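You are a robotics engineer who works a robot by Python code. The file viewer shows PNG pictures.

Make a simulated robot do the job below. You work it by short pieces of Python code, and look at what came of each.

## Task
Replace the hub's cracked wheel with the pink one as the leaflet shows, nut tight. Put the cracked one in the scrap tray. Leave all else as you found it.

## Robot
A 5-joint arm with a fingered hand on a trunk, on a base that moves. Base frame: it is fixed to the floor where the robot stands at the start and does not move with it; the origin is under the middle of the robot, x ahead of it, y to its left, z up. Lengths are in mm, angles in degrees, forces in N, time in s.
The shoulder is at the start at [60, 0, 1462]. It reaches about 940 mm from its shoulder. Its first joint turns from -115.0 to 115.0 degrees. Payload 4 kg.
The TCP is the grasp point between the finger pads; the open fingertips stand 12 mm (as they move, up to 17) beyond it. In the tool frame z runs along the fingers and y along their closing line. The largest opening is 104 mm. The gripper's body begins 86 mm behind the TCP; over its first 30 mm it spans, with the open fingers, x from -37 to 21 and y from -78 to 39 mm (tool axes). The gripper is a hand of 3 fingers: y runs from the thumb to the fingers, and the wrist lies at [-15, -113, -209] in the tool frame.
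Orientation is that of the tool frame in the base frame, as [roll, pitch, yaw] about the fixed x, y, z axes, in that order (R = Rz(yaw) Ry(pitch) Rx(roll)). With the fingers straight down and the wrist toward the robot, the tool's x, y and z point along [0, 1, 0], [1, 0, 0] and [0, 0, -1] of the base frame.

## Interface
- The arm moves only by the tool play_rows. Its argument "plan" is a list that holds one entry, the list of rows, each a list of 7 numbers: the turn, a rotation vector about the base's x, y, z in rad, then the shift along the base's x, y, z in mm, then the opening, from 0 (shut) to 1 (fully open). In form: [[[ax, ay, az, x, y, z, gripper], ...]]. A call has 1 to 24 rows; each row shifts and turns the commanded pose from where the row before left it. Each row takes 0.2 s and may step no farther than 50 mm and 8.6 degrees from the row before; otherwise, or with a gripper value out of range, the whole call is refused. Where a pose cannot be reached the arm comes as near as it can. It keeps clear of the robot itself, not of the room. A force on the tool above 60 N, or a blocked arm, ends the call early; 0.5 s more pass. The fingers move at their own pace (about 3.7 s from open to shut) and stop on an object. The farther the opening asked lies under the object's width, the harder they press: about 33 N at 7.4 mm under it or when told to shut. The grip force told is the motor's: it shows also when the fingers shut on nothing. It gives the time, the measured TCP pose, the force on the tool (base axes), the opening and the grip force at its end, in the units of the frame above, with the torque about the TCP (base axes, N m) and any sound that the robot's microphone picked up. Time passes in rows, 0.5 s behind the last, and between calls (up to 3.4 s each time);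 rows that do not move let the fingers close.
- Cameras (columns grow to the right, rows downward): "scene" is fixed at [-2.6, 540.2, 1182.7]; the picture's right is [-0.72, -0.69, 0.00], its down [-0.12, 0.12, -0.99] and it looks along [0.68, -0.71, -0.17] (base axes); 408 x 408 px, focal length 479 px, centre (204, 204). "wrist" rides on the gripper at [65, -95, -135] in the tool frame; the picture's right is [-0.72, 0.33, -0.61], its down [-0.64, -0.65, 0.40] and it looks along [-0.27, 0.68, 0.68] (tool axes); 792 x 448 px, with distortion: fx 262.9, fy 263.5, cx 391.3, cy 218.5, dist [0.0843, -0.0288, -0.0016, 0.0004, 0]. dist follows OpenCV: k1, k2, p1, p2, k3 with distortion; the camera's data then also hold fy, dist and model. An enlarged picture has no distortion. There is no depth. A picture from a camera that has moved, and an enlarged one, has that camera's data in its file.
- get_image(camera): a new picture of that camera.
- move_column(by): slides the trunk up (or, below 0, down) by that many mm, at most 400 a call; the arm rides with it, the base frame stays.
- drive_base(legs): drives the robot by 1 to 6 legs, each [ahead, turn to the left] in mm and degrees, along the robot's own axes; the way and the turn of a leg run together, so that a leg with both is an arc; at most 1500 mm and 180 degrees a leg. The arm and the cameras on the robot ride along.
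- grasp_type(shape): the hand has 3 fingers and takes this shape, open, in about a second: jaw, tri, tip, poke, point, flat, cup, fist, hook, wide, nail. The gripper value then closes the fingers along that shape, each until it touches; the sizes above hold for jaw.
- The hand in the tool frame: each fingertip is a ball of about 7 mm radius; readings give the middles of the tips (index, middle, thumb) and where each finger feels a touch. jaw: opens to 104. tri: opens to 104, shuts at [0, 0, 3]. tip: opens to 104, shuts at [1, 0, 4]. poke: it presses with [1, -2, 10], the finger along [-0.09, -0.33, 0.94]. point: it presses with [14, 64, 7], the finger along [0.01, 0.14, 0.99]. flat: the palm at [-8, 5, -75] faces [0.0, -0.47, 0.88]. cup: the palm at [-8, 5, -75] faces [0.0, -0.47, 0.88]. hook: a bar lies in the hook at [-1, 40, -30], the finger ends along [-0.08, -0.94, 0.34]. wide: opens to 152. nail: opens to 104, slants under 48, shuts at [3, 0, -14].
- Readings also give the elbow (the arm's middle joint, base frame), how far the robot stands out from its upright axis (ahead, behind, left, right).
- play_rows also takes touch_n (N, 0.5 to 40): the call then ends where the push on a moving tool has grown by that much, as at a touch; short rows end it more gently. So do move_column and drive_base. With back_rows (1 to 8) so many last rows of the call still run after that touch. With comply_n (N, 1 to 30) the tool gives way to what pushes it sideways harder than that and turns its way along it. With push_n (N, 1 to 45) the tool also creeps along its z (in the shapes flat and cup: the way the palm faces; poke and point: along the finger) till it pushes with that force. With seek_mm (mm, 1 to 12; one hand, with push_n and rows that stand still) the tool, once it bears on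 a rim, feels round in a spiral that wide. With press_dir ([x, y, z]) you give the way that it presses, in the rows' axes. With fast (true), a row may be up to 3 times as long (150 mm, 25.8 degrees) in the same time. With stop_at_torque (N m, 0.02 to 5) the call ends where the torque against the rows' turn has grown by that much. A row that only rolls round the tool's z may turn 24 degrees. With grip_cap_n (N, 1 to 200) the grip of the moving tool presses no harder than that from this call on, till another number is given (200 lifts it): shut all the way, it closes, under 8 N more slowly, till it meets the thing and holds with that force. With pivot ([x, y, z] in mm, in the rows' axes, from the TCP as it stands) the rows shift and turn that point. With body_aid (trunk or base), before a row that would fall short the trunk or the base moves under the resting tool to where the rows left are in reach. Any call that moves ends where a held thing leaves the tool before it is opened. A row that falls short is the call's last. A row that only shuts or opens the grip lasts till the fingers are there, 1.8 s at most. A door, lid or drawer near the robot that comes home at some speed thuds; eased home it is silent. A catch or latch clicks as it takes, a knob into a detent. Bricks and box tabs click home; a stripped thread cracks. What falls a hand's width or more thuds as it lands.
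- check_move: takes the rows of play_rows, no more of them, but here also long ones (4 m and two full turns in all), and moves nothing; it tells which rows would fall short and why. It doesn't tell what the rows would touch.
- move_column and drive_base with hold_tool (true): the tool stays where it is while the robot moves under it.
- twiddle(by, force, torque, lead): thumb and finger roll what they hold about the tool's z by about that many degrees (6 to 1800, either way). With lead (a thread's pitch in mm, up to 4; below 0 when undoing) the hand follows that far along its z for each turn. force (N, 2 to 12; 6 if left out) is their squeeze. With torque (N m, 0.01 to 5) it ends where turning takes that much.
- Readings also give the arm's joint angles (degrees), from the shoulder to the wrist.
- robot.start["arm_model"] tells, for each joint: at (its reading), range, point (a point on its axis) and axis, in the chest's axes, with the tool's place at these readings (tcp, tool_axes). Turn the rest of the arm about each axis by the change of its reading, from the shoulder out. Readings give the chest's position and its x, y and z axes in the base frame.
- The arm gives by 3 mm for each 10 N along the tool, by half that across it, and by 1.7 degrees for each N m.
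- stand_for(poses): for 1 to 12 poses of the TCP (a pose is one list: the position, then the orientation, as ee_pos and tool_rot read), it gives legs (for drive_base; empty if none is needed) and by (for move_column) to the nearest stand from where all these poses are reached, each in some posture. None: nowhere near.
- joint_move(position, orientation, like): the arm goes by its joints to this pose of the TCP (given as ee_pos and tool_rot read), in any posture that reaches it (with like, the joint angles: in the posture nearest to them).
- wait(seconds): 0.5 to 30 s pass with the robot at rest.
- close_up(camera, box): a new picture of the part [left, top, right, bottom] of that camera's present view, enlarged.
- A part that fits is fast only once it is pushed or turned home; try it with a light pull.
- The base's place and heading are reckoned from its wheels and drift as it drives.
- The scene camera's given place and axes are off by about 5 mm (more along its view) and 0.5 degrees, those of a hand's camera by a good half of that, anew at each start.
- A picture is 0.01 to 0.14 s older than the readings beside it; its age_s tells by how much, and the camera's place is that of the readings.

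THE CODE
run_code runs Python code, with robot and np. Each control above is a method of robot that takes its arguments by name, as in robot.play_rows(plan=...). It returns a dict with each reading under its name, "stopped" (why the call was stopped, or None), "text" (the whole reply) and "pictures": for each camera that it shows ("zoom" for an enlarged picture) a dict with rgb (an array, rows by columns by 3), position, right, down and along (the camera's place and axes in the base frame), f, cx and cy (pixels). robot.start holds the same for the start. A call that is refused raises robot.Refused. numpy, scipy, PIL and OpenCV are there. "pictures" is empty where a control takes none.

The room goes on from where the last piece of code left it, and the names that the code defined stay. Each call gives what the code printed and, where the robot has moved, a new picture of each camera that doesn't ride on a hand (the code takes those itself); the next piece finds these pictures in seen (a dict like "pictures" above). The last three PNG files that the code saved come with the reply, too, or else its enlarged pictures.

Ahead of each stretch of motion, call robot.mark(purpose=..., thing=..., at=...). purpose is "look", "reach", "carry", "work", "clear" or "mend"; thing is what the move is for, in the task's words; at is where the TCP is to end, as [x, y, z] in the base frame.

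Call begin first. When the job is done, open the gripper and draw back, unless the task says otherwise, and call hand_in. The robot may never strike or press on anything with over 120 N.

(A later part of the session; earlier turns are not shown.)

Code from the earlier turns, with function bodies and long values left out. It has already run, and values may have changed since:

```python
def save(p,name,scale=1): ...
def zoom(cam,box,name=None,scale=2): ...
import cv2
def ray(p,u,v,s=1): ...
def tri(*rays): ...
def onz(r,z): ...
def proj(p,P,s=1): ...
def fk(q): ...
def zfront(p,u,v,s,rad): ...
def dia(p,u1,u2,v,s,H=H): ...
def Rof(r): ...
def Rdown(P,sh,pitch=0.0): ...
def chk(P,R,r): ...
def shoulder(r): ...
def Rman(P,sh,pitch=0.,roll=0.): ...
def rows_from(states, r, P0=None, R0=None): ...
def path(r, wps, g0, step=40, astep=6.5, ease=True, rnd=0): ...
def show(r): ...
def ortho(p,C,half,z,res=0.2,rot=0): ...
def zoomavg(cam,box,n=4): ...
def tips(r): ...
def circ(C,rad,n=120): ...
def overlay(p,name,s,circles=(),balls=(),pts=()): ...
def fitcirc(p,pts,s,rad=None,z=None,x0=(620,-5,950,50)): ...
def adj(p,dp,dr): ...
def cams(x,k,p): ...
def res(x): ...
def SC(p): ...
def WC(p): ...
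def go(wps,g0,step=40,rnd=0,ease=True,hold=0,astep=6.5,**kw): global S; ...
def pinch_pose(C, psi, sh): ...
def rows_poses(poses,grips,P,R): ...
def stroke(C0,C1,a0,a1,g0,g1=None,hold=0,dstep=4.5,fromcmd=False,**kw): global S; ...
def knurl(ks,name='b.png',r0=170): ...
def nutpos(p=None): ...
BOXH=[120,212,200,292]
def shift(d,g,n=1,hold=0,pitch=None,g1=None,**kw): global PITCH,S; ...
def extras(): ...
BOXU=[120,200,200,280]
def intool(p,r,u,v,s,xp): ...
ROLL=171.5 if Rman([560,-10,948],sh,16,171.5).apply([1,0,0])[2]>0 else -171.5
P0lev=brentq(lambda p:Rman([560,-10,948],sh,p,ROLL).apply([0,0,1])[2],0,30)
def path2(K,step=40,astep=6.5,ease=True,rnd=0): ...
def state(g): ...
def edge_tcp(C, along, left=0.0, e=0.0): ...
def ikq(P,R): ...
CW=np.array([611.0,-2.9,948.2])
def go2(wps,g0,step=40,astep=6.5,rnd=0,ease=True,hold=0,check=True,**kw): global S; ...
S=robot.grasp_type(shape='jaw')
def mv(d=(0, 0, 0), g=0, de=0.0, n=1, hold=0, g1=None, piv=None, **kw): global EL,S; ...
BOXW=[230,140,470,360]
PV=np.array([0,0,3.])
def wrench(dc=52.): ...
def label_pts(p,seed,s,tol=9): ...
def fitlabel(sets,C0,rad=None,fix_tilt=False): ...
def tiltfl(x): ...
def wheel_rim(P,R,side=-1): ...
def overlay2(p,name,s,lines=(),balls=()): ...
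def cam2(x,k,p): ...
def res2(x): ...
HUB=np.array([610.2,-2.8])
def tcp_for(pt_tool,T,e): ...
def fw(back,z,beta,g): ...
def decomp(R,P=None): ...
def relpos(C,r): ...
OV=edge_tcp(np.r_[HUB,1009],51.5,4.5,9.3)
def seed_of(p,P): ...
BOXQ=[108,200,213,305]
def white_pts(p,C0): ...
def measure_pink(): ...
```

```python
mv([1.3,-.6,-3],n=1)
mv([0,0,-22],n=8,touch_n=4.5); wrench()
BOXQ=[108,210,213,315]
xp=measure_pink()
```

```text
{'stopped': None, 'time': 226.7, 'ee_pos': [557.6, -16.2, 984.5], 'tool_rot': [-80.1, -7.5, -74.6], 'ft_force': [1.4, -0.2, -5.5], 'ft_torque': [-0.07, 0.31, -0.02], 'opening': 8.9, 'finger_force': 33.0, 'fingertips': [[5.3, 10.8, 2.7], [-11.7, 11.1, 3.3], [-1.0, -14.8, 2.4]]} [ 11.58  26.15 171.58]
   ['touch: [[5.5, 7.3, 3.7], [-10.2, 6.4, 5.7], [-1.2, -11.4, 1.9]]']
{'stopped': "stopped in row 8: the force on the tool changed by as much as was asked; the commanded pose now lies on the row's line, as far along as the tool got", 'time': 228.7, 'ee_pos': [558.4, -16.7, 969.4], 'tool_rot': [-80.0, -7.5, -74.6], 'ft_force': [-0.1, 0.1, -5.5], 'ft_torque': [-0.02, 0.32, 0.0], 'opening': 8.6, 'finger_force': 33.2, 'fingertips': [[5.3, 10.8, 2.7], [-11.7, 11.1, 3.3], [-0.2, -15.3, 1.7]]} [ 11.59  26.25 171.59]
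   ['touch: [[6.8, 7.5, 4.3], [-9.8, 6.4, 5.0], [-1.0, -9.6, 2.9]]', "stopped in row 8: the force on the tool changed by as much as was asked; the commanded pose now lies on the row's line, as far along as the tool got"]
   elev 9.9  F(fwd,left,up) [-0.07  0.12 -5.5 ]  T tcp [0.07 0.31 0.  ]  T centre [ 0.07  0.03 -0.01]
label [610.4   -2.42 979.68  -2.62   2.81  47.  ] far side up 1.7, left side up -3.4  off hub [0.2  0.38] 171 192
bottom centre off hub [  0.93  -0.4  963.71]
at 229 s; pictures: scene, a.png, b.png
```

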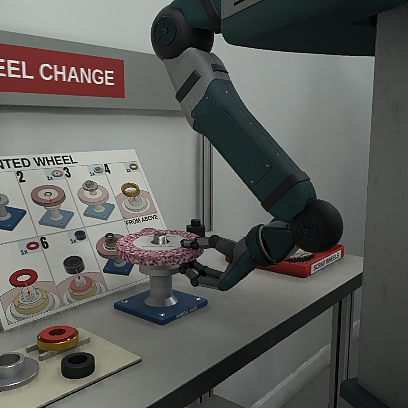

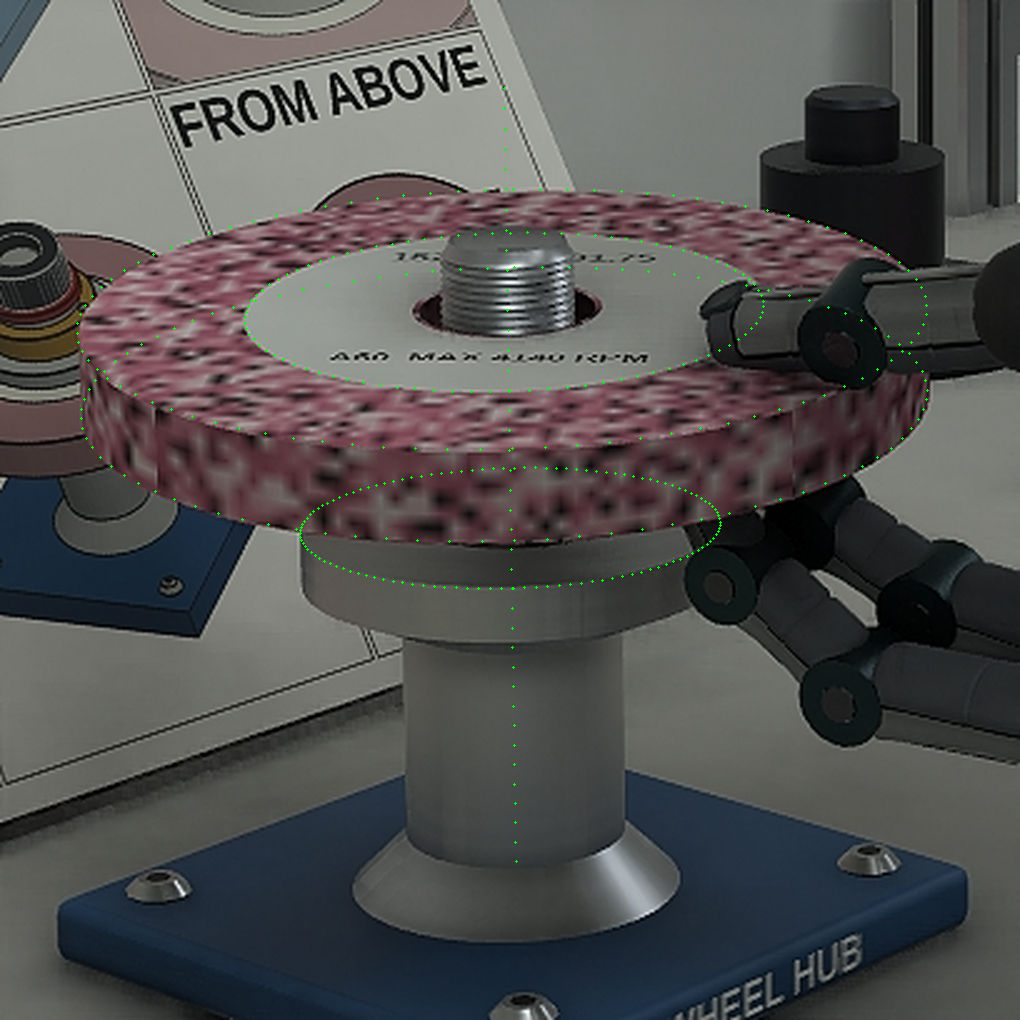

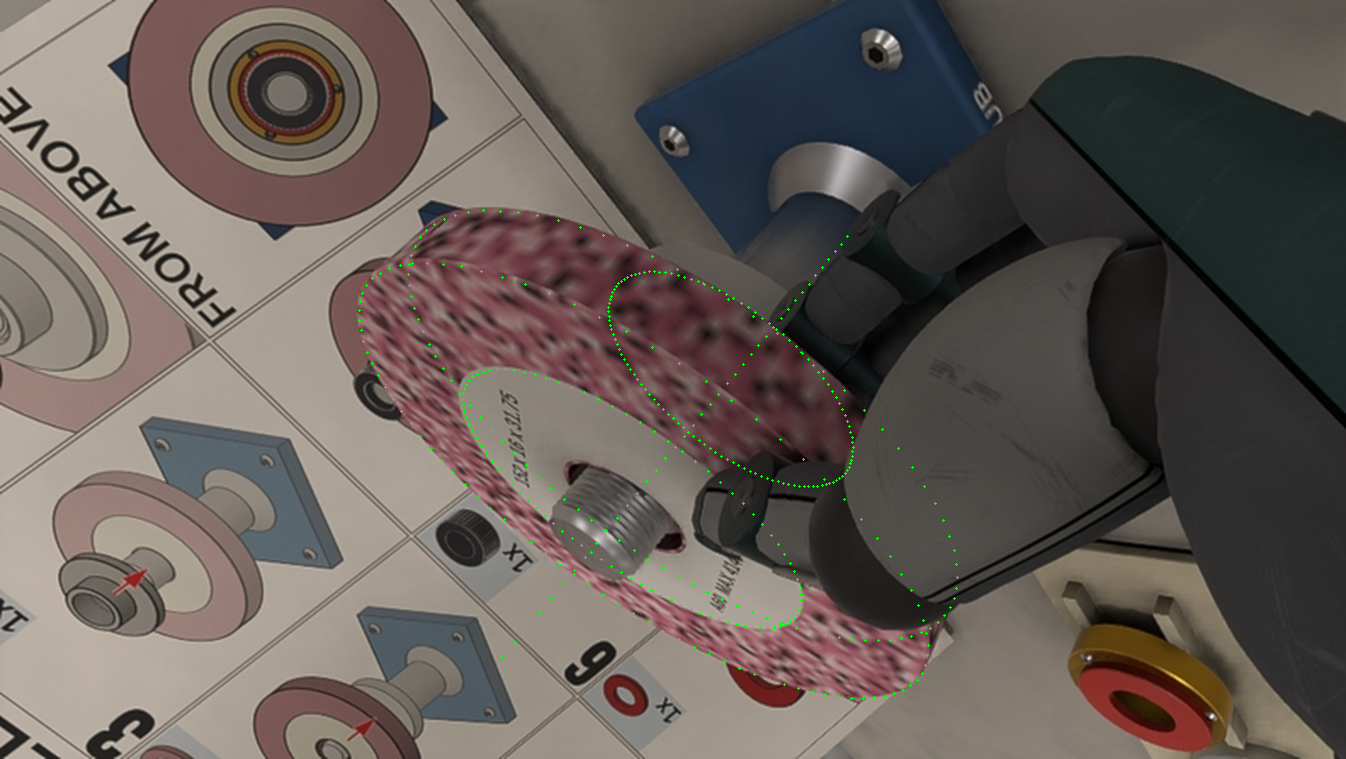

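```python
mv([-.3,0,-1],de=-3,n=3,piv=PV); wrench()
mv([0,0,-17],de=-.8,n=8,piv=PV,touch_n=6); wrench()
xp=measure_pink()
```

```text
{'stopped': None, 'time': 229.6, 'ee_pos': [558.4, -16.4, 968.9], 'tool_rot': [-82.7, -7.1, -74.2], 'ft_force': [0.1, -0.2, -2.8], 'ft_torque': [-0.04, 0.19, 0.0], 'opening': 8.6, 'finger_force': 33.5, 'fingertips': [[5.3, 10.8, 2.7], [-10.7, 11.3, 4.2], [-0.2, -15.3, 1.7]]} [ 11.77  23.55 171.83]
   ['touch: [[6.1, 7.6, 4.8], [-10.7, 6.5, 4.9], [-1.6, -10.2, 2.3]]']
   elev 7.2  F(fwd,left,up) [ 0.04 -0.22 -2.8 ]  T tcp [0.02 0.19 0.  ]  T centre [0.02 0.05 0.01]
{'stopped': None, 'time': 231.5, 'ee_pos': [558.0, -14.6, 951.2], 'tool_rot': [-83.6, -7.1, -74.1], 'ft_force': [-1.6, -0.2, -3.1], 'ft_torque': [0.05, 0.22, 0.01], 'opening': 8.6, 'finger_force': 33.5, 'fingertips': [[5.3, 10.8, 2.7], [-10.8, 9.3, 4.9], [-0.2, -15.3, 1.7]]} [ 11.72  22.66 171.76]
   ['touch: [[5.9, 7.1, 3.6], [-10.0, 5.7, 4.7], [-1.1, -10.0, 1.5]]']
   elev 6.4  F(fwd,left,up) [-1.59  0.27 -3.1 ]  T tcp [0.11 0.2  0.01]  T centre [ 0.11  0.04 -0.  ]
label [610.8   -3.25 960.1    0.11   2.59  47.  ] far side up -0.8, left side up -2.5  off hub [ 0.6  -0.45] 166 184
bottom centre off hub [  0.57  -1.17 944.11]
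at 232 s; pictures: scene, a.png, b.png
```

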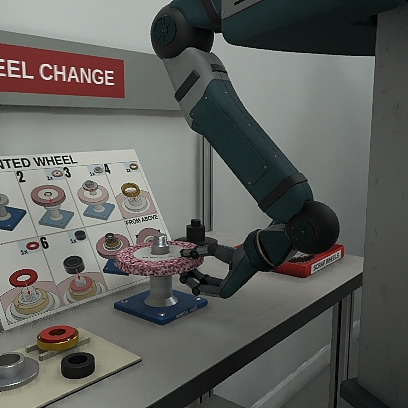

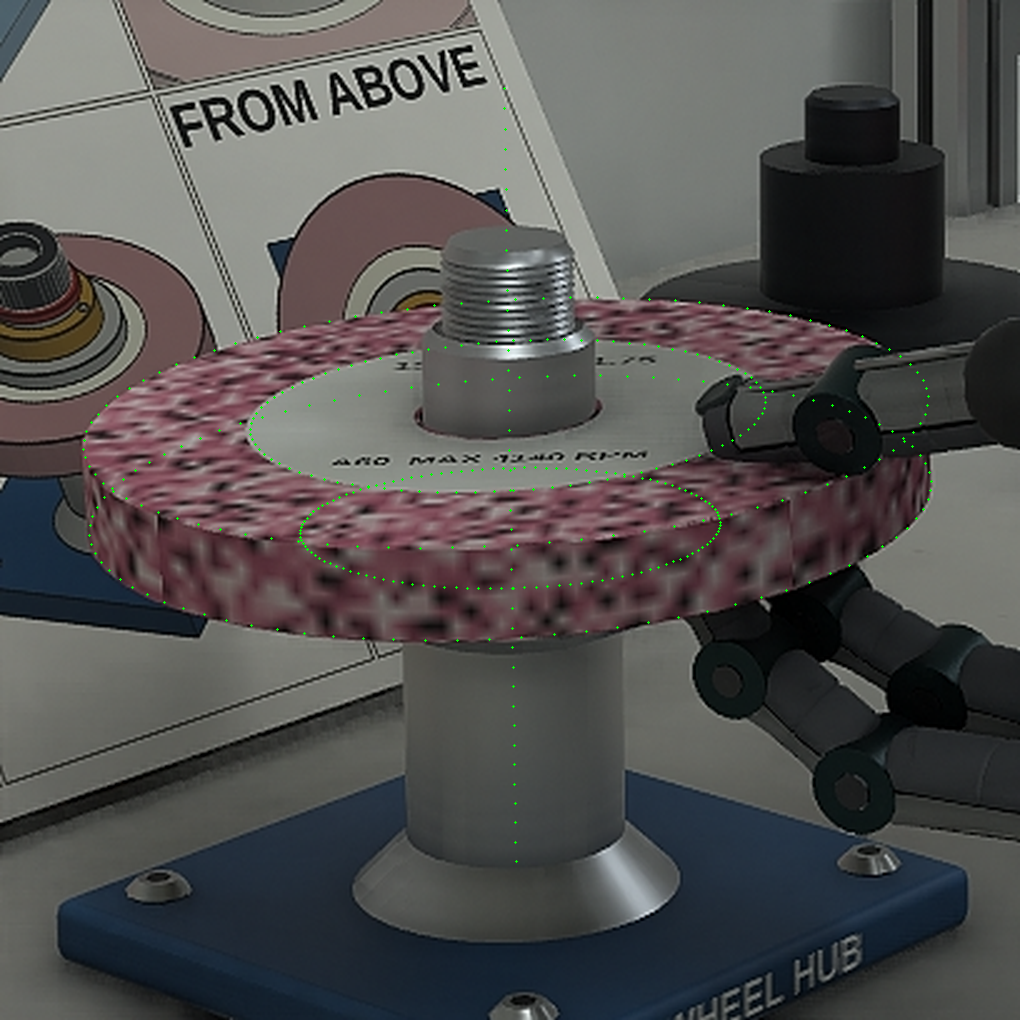

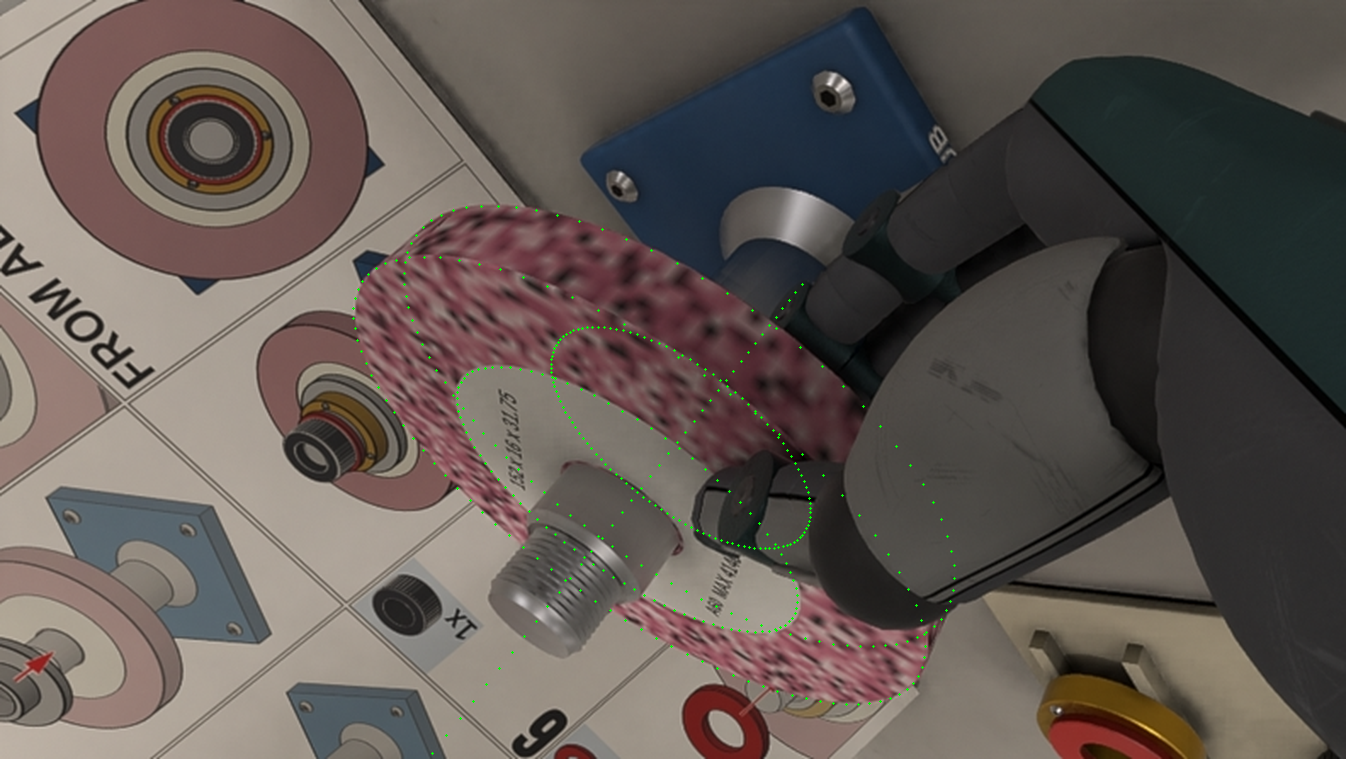

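```python
mv([-.5,0,-4.8],de=-2.5,n=4,piv=PV,touch_n=9); wrench()
robot.mark(purpose='clear',thing='pink wheel',at=[float(v) for v in edge_tcp(CW,48,100)])
mv(g=.36); wrench()
xp=measure_pink()
```

```text
{'stopped': None, 'time': 232.7, 'ee_pos': [558.3, -15.1, 947.5], 'tool_rot': [-85.7, -6.8, -73.9], 'ft_force': [0.2, -1.1, -2.4], 'ft_torque': [0.07, 0.14, -0.03], 'opening': 8.8, 'finger_force': 33.1, 'fingertips': [[4.8, 10.6, 4.6], [-10.9, 9.5, 3.9], [-0.3, -14.2, 2.6]]} [ 11.75  20.55 171.93]
   ['touch: [[6.0, 8.2, 5.0], [-11.5, 5.6, 4.0], [0.2, -9.3, 2.3]]']
   elev 4.3  F(fwd,left,up) [-0.12 -1.11 -2.4 ]  T tcp [ 0.11  0.11 -0.03]  T centre [ 0.11 -0.01  0.03]
{'stopped': None, 'time': 234.0, 'ee_pos': [558.6, -16.6, 946.5], 'tool_rot': [-86.1, -7.1, -73.8], 'ft_force': [-0.3, 0.0, -0.3], 'ft_torque': [-0.01, 0.02, 0.0], 'opening': 38.8, 'finger_force': 0.0, 'fingertips': [[6.0, 26.6, 3.7], [-10.4, 26.0, 3.9], [-0.1, -27.1, 3.1]]} [ 11.59  20.18 171.54]
   ['mean force: [-0.62, -0.28, -0.29]']
   elev 3.9  F(fwd,left,up) [-0.67 -0.09 -0.29]  T tcp [-0.    0.02  0.  ]  T centre [-0.    0.01  0.  ]
label [611.46  -3.65 955.65  -0.23  -0.08  47.  ] far side up 0.2, left side up 0.0  off hub [ 1.26 -0.85] 157 181
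bottom centre off hub [  1.32  -0.83 939.65]
at 234 s; pictures: scene, a.png, b.png
```

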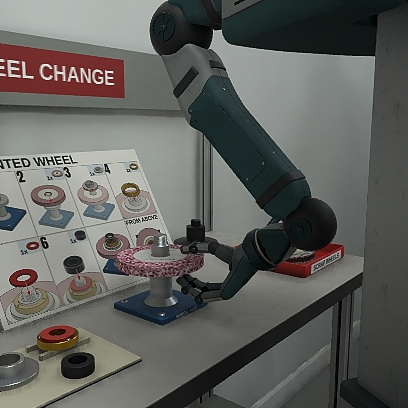

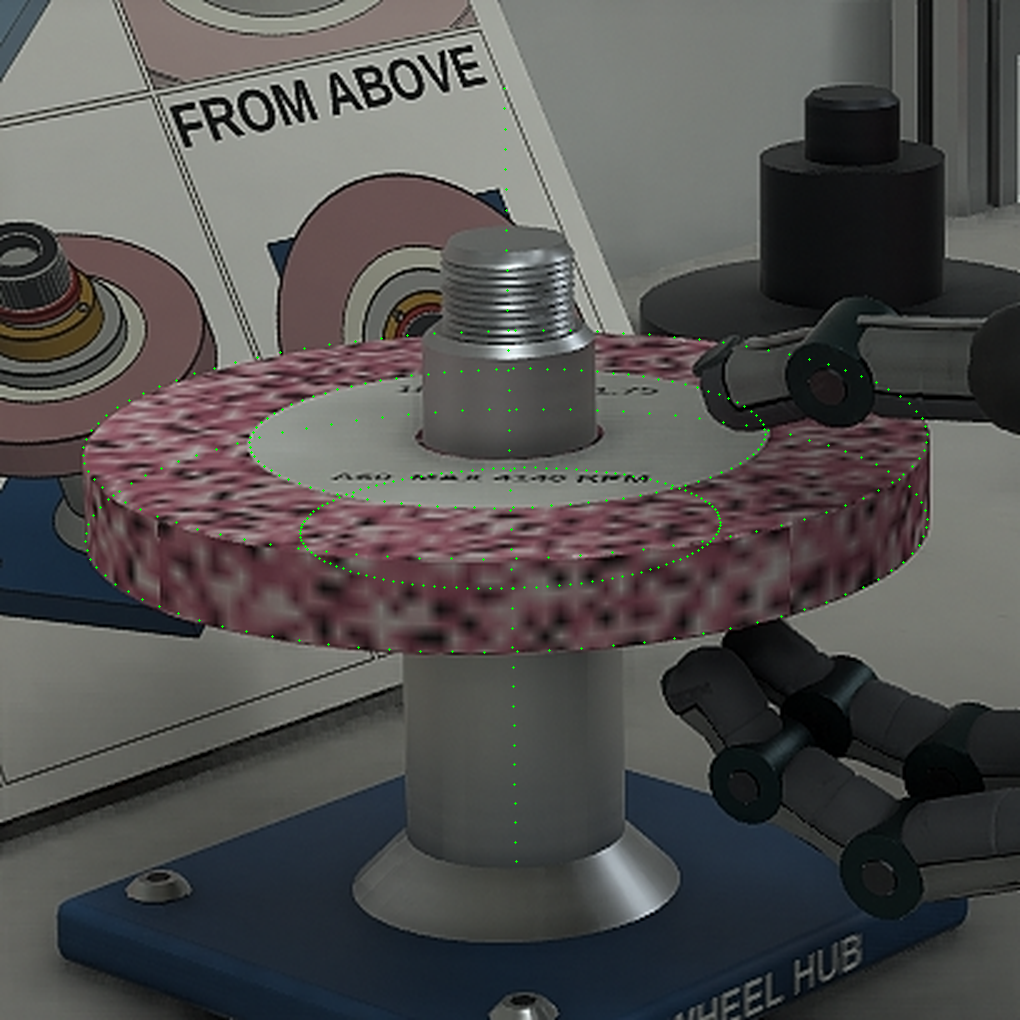

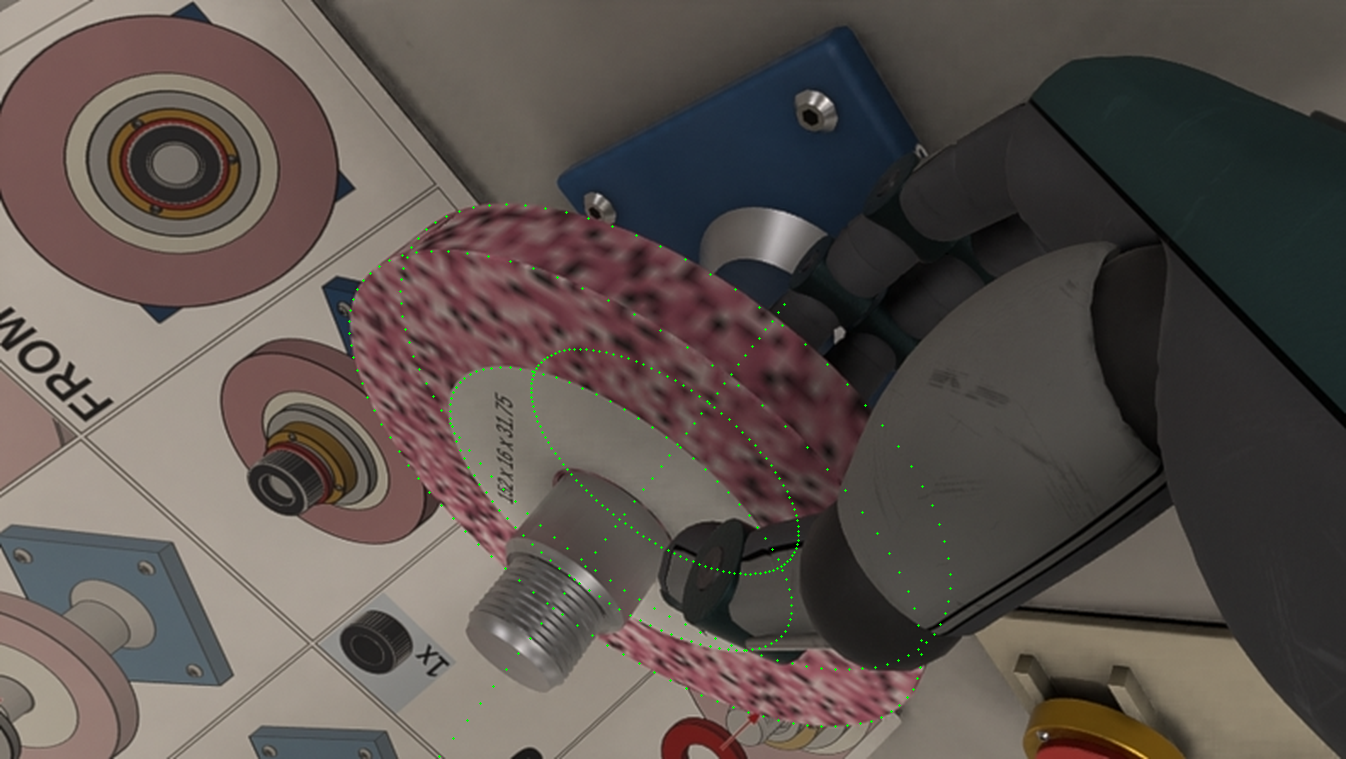

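```python
FLT=np.array([566.5,298.0,887.2])
robot.mark(purpose='reach',thing='flange',at=[float(v) for v in FLT])
go2([[*edge_tcp(CW,51,70),P0lev+1,ROLL,.45],[*edge_tcp(CW,48,100),P0lev,ROLL,.5],[535,132,978,14,ROLL*.87,.55],[563,285,965,2,10,.56],[566.5,298,935,.9,0,.56],[566.5,298,912,.9,0,.56]],.36,astep=11.5,step=36,rnd=2,fast=True)
wm=zoomavg('wrist',[250,160,470,360],2)
FC=FLT+Rman(FLT,shoulder(S),.9).apply([-1.3,-2.4,0]); print(FC)
overlay(WC(wm),'a.png',1.7,balls=tips(S),circles=[((FC[0],FC[1],888.3),21),((FC[0],FC[1],872.8),38)])
```

```text
{'stopped': None, 'time': 238.9, 'ee_pos': [566.0, 297.5, 911.7], 'tool_rot': [179.0, 0.1, 137.6], 'ft_force': [-1.4, -0.5, 0.3], 'ft_torque': [0.02, -0.02, -0.01], 'opening': 57.0, 'finger_force': 0.1, 'fingertips': [[6.2, 35.6, 3.4], [-11.0, 36.4, 2.8], [0.3, -36.6, 2.7]]} [47.47  1.   -0.16]
   []
[565.84 295.35 887.16]
at 239 s; pictures: scene, a.png
```

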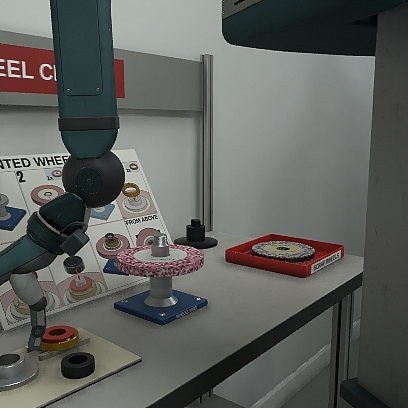

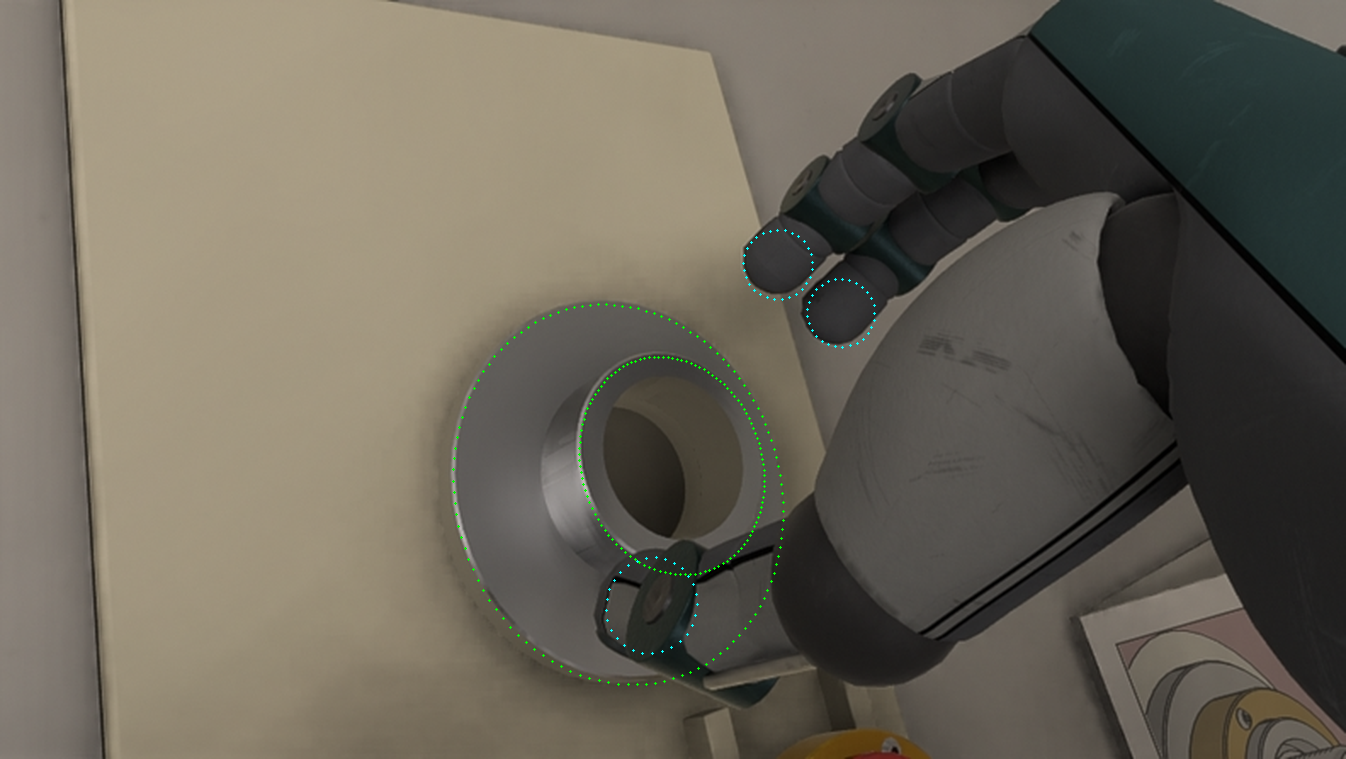

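```python
PITCH=1.0
shift([.6,1.0,-24.6],.47,n=3)
shift([0,0,0],0,hold=3,grip_cap_n=20)
wfg=zoomavg('wrist',[250,160,470,360],2); overlay(wfg,'c.png',1.2)
robot.mark(purpose='carry',thing='flange',at=[612,-1.3,976.5])
if S['finger_force']>14 and 26<S['opening']<36:
    go([(566.6,298.5,955,1,0),(592,140,1028,1,0),(611.5,4,1032,1,0),(611.9,-1.3,1021,1,0)],0,rnd=2,step=32)
s12=zoomavg('scene',BOXU,2); overlay2(SC(s12),'a.png',2.5,[np.linspace(np.r_[HUB,950],np.r_[HUB,1040],40),circ(np.r_[HUB,S['ee_pos'][2]-14],37.7),circ(np.r_[HUB,S['ee_pos'][2]+1.5],20.8)])
w12=zoomavg('wrist',[250,160,470,360],2); overlay2(WC(w12),'b.png',1.7,[circ(np.r_[HUB,955.3],76),circ(np.r_[HUB,955.3],46.5),circ(np.r_[HUB,S['ee_pos'][2]-14],37.7),circ(np.r_[HUB,S['ee_pos'][2]+1.5],20.8)])
```

```text
{'stopped': None, 'time': 240.1, 'ee_pos': [567.9, 299.3, 886.4], 'tool_rot': [179.1, 0.0, 137.5], 'ft_force': [-0.1, -0.1, 0.2], 'ft_torque': [0.0, -0.02, 0.0], 'opening': 49.8, 'finger_force': 0.0, 'fingertips': [[5.8, 31.3, 3.7], [-10.9, 32.2, 2.5], [0.2, -33.0, 2.9]]} [47.5  0.9 -0. ]
   []
{'stopped': None, 'time': 242.5, 'ee_pos': [567.8, 299.5, 886.8], 'tool_rot': [179.2, 0.0, 137.6], 'ft_force': [0.2, 1.2, -0.2], 'ft_torque': [0.03, -0.05, 0.05], 'opening': 32.3, 'finger_force': 14.2, 'fingertips': [[6.6, 22.1, 4.1], [-10.6, 20.6, 3.8], [0.2, -28.4, 3.4]]} [47.6  0.8 -0. ]
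   ['mean force: [0.15, 0.21, 0.2]', 'touch: [[3.3, 17.1, 3.7], [-9.0, 16.9, 3.7], [0.0, -23.0, 3.4]]']
{'stopped': None, 'time': 245.9, 'ee_pos': [611.7, -1.5, 1021.0], 'tool_rot': [178.6, 0.1, 98.3], 'ft_force': [-0.1, 0.2, -2.7], 'ft_torque': [0.03, -0.02, 0.02], 'opening': 31.1, 'finger_force': 20.1, 'fingertips': [[6.4, 19.9, 4.8], [-10.6, 20.6, 3.8], [-0.4, -27.6, 3.8]]} [ 8.17  1.4  -0.16]
at 246 s; pictures: scene, c.png, a.png, b.png
```

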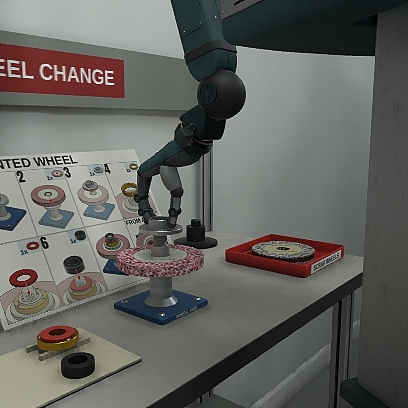

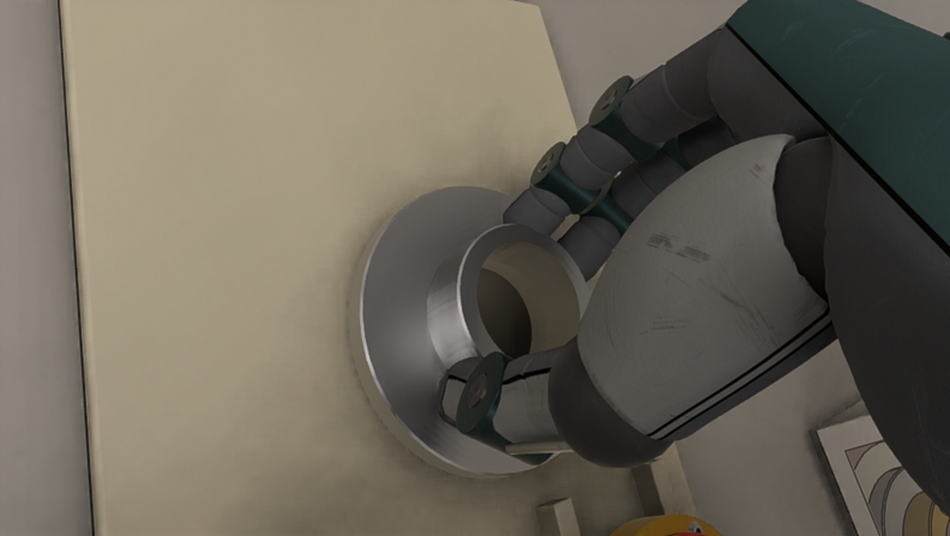

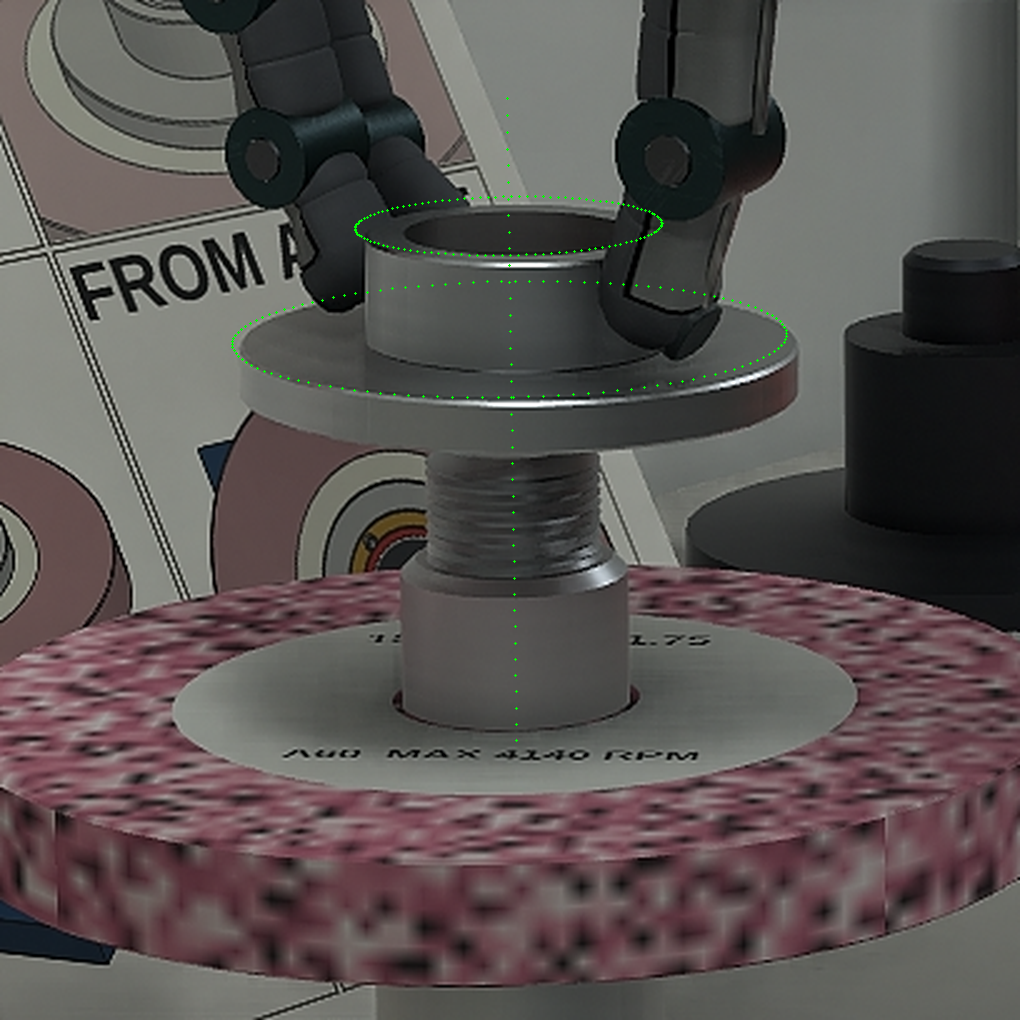

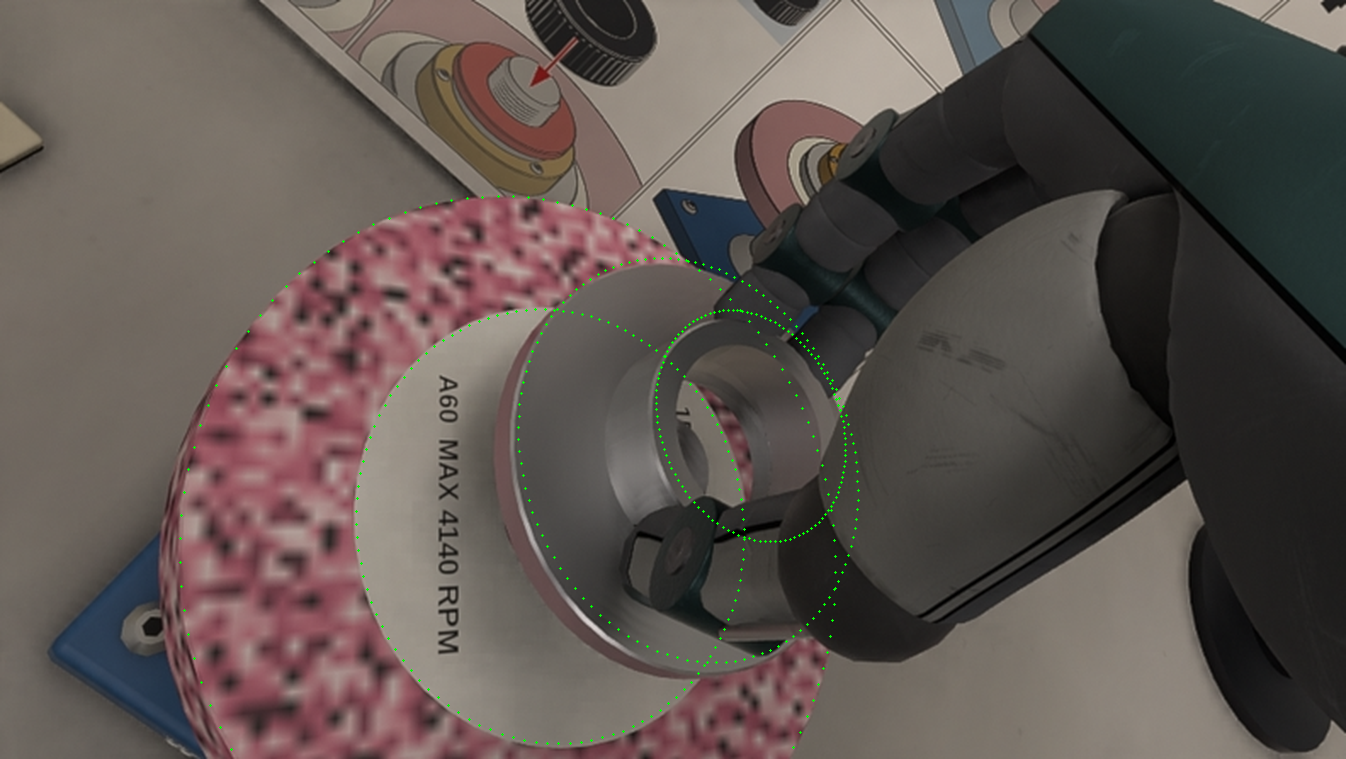

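```python
shift([1.6,0,-18],0,n=3)
shift([0,0,-27],0,n=8,touch_n=5)
s12=zoomavg('scene',BOXH,2); overlay2(SC(s12),'a.png',2.5,[circ(np.r_[HUB,962.5],37.7),circ(np.r_[HUB,978],20.8)])
```

```text
{'stopped': None, 'time': 247.0, 'ee_pos': [613.4, -2.5, 1003.5], 'tool_rot': [178.6, 0.1, 98.3], 'ft_force': [-0.6, -0.2, -2.6], 'ft_torque': [0.01, -0.01, 0.01], 'opening': 31.1, 'finger_force': 19.6, 'fingertips': [[6.4, 19.9, 4.8], [-10.6, 20.6, 3.8], [-0.4, -27.6, 3.8]]} [ 8.17  1.4  -0.16]
   ['touch: [[4.3, 16.7, 3.8], [-8.9, 17.3, 4.1], [-0.8, -24.0, 2.6]]']
{'stopped': "stopped in row 8: the force on the tool changed by as much as was asked; the commanded pose now lies on the row's line, as far along as the tool got", 'time': 249.4, 'ee_pos': [612.4, -1.8, 975.1], 'tool_rot': [178.7, 0.1, 98.3], 'ft_force': [2.3, 2.4, -0.6], 'ft_torque': [0.01, 0.06, 0.0], 'opening': 31.1, 'finger_force': 20.1, 'fingertips': [[6.4, 19.9, 4.8], [-10.6, 20.6, 3.8], [-0.3, -27.3, 2.8]]} [ 8.17  1.3  -0.16]
   ['touch: [[3.9, 17.0, 4.3], [-8.7, 17.0, 3.3], [-0.2, -22.5, 2.5]]', "stopped in row 8: the force on the tool changed by as much as was asked; the commanded pose now lies on the row's line, as far along as the tool got"]
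at 249 s; pictures: scene, a.png
```

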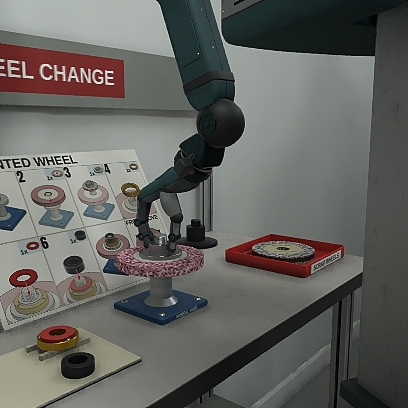

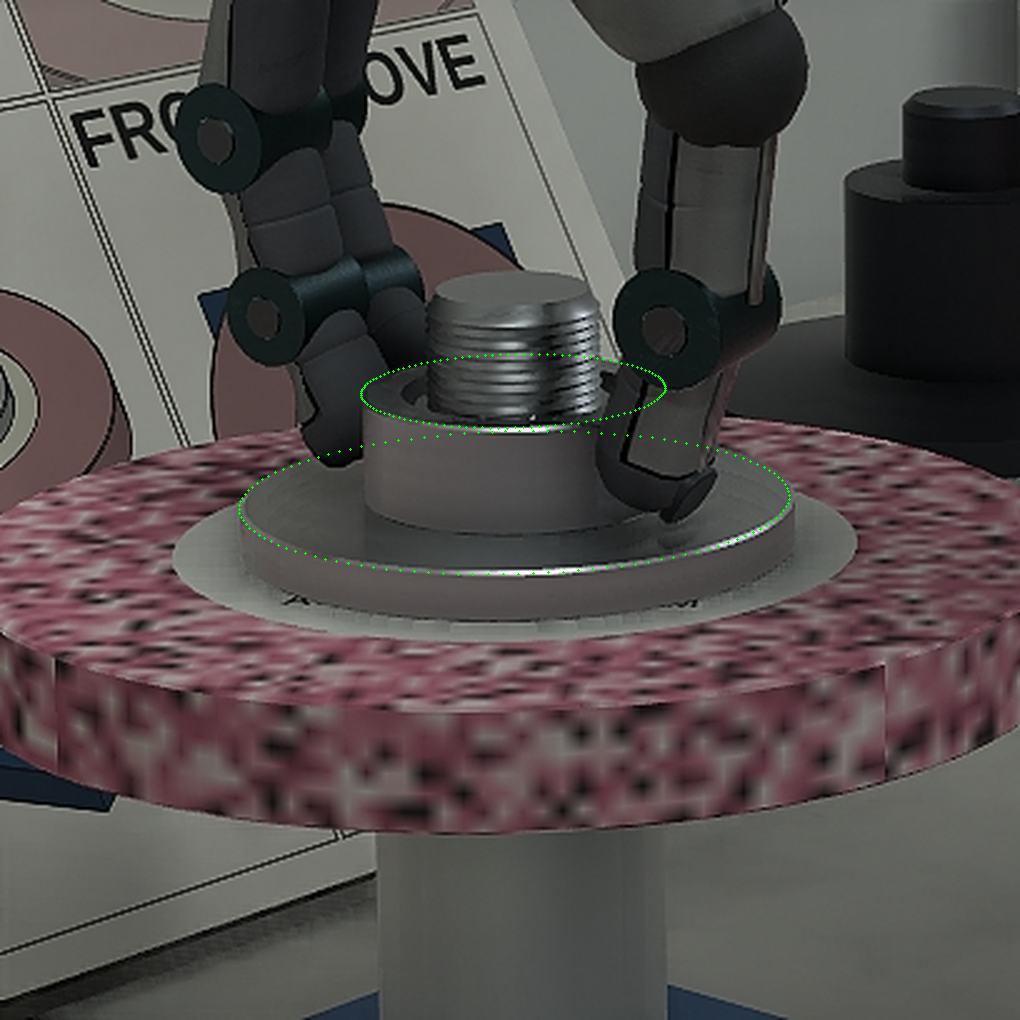

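```python
robot.mark(purpose='clear',thing='flange',at=[612,-2,1012])
shift([0,0,0.6],.56)
robot.mark(purpose='reach',thing='brass ring with red washer',at=[591,212.3,885.6])
go([(612,-1.8,1016,1,.62),(602,110,1018,1,.7),(591,212.3,945,1,.72),(591,212.3,905,1,.72)],.56,rnd=2,step=36)
wm=zoomavg('wrist',[250,160,470,360],2)
RT_=np.array([591,212.3,885.6]); RC=RT_+Rman(RT_,shoulder(S),1).apply([-1.0,-1.0,0]); print(RC)
overlay(WC(wm),'a.png',1.7,balls=tips(S),circles=[((RC[0],RC[1],884.6),28.5),((RC[0],RC[1],888.6),23.7),((RC[0],RC[1],888.6),12.3)])
s13=zoomavg('scene',BOXH,2); overlay(SC(s13),'b.png',2)
```

```text
{'stopped': None, 'time': 250.5, 'ee_pos': [611.9, -1.3, 977.5], 'tool_rot': [178.6, 0.1, 98.3], 'ft_force': [0.4, 0.5, -0.3], 'ft_torque': [0.01, 0.01, 0.01], 'opening': 58.5, 'finger_force': 0.1, 'fingertips': [[5.8, 37.1, 4.0], [-11.3, 36.4, 4.4], [0.0, -38.3, 3.1]]} [ 8.17  1.4  -0.16]
   []
{'stopped': None, 'time': 253.1, 'ee_pos': [591.5, 211.8, 904.7], 'tool_rot': [179.1, 0.0, 127.8], 'ft_force': [-0.2, -0.1, 0.2], 'ft_torque': [-0.03, 0.01, 0.02], 'opening': 73.6, 'finger_force': 0.0, 'fingertips': [[6.6, 44.2, 4.1], [-11.0, 43.9, 3.8], [0.5, -45.2, 2.4]]} [37.8  0.9  0. ]
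[590.82 210.9  885.58]
at 253 s; pictures: scene, a.png, b.png
```

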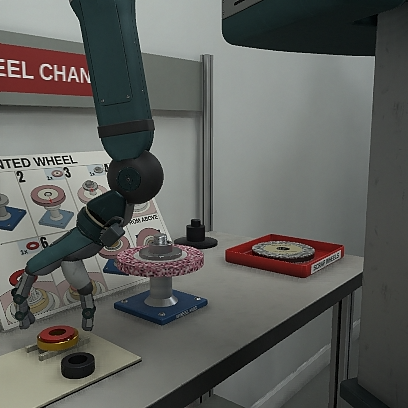

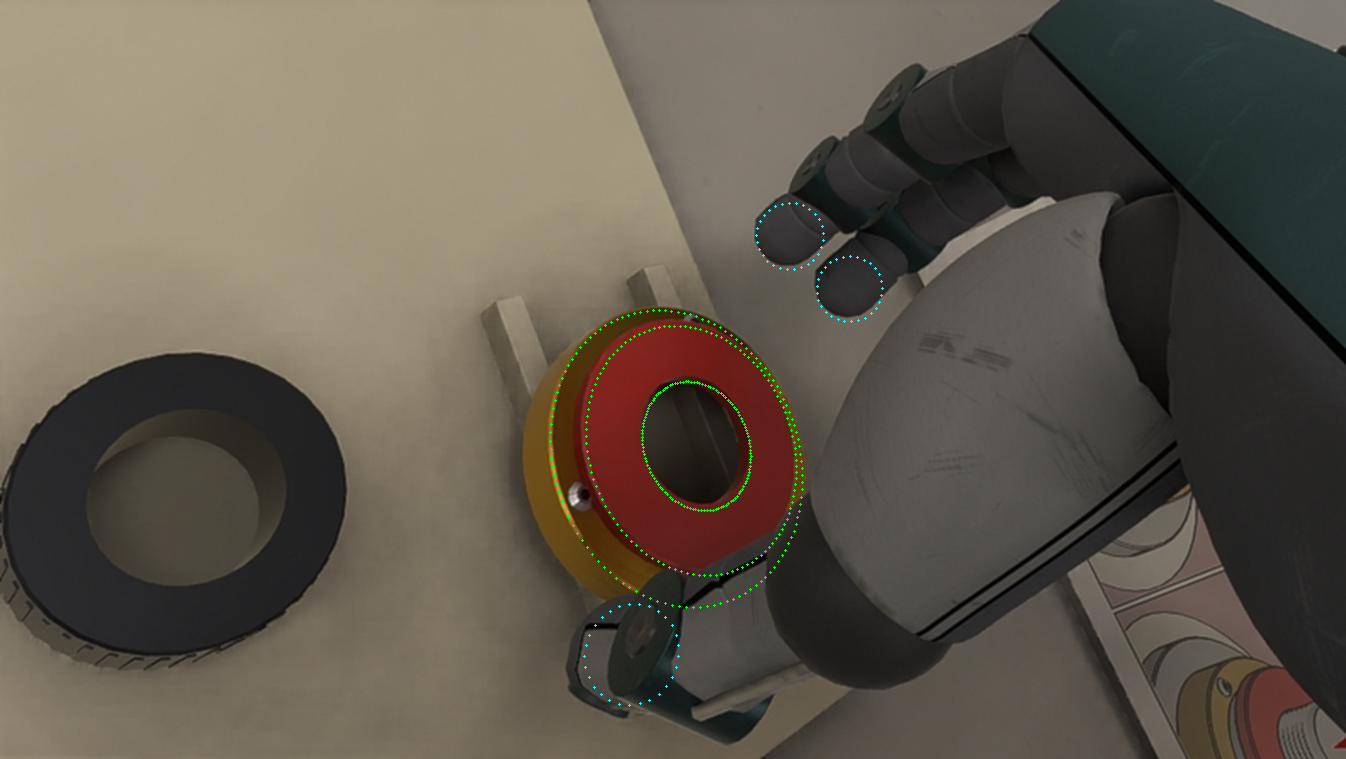

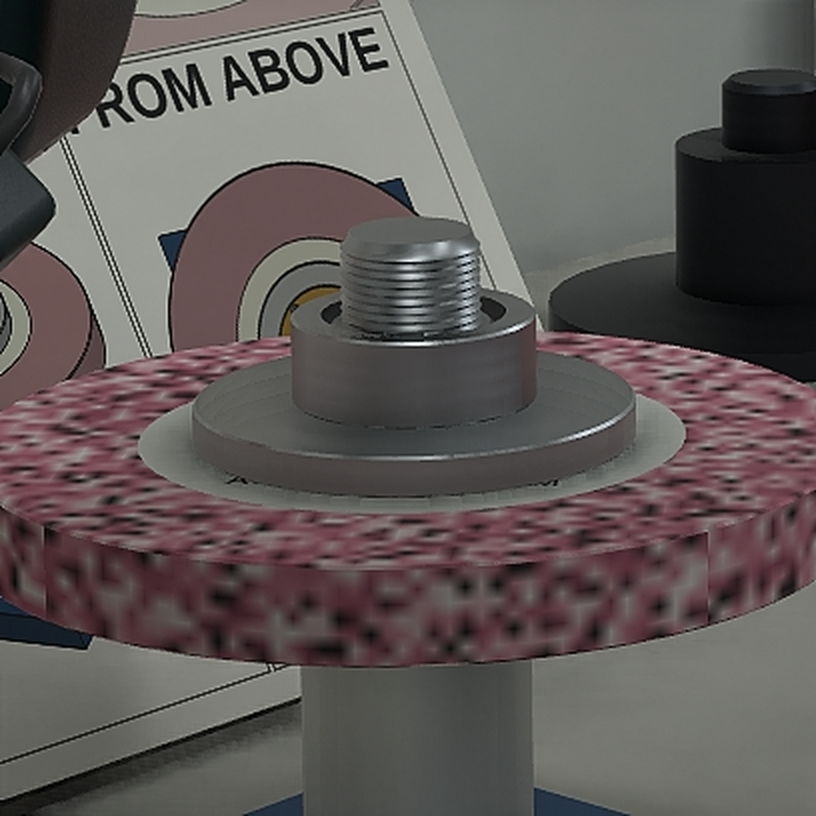

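```python
shift([-.3,.7,-19.2],.63,n=3)
shift([0,0,0],0,hold=3,grip_cap_n=15)
wrg=zoomavg('wrist',[250,160,470,360],2); overlay(wrg,'c.png',1.2)
robot.mark(purpose='carry',thing='brass ring with red washer',at=[611.5,-1.8,975])
def ringviews():
    zt_=S['ee_pos'][2]-1.0
    s_=zoomavg('scene',BOXU,2); w_=zoomavg('wrist',[250,160,470,360],2)
    L=[circ(np.r_[HUB,zt_],28.6),circ(np.r_[HUB,zt_+4],23.8),circ(np.r_[HUB,zt_+4],12.2,50)]
    overlay2(SC(s_),'a.png',2.5,L+[np.linspace(np.r_[HUB,950],np.r_[HUB,1040],40),circ(np.r_[HUB,zt_-11],28.8)])
    overlay2(WC(w_),'b.png',1.7,L+[circ(np.r_[HUB,955.3],76),circ(np.r_[HUB,962.5],37.7)]); return s_,w_
if S['finger_force']>10 and 45<S['opening']<56:
    go([(591.2,212.5,950,1,0),(602,112,1022,1,0),(611,4,1024,1,0),(611.4,-1.7,1012,1,0)],0,rnd=2,step=26)
    s14,w14=ringviews()
```

```text
{'stopped': None, 'time': 254.3, 'ee_pos': [591.4, 212.3, 887.6], 'tool_rot': [179.0, 0.0, 127.8], 'ft_force': [-0.5, 0.0, -0.5], 'ft_torque': [0.01, -0.01, 0.0], 'opening': 67.6, 'finger_force': 0.1, 'fingertips': [[6.0, 39.4, 3.7], [-10.9, 40.0, 3.3], [0.4, -40.1, 3.2]]} [37.8  1.  -0. ]
   []
{'stopped': None, 'time': 256.1, 'ee_pos': [591.6, 212.6, 887.1], 'tool_rot': [179.0, 0.0, 127.8], 'ft_force': [0.6, -0.1, -1.3], 'ft_torque': [-0.03, 0.02, 0.01], 'opening': 49.0, 'finger_force': 15.4, 'fingertips': [[6.1, 29.6, 3.1], [-11.5, 30.2, 4.9], [1.1, -34.7, 3.4]]} [37.8  1.  -0. ]
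   ['mean force: [0.35, 0.13, -0.05]', 'touch: [[3.7, 26.2, 4.8], [-11.9, 24.5, 3.8], [-0.5, -29.1, 3.1]]']
{'stopped': None, 'time': 259.4, 'ee_pos': [611.5, -1.3, 1010.8], 'tool_rot': [179.2, 0.0, 98.2], 'ft_force': [0.6, 0.0, -1.6], 'ft_torque': [0.02, 0.01, -0.05], 'opening': 48.1, 'finger_force': 15.2, 'fingertips': [[6.1, 29.6, 3.1], [-11.4, 30.5, 3.8], [0.4, -35.2, 3.3]]} [8.2 0.8 0. ]
at 259 s; pictures: scene, c.png, a.png, b.png
```

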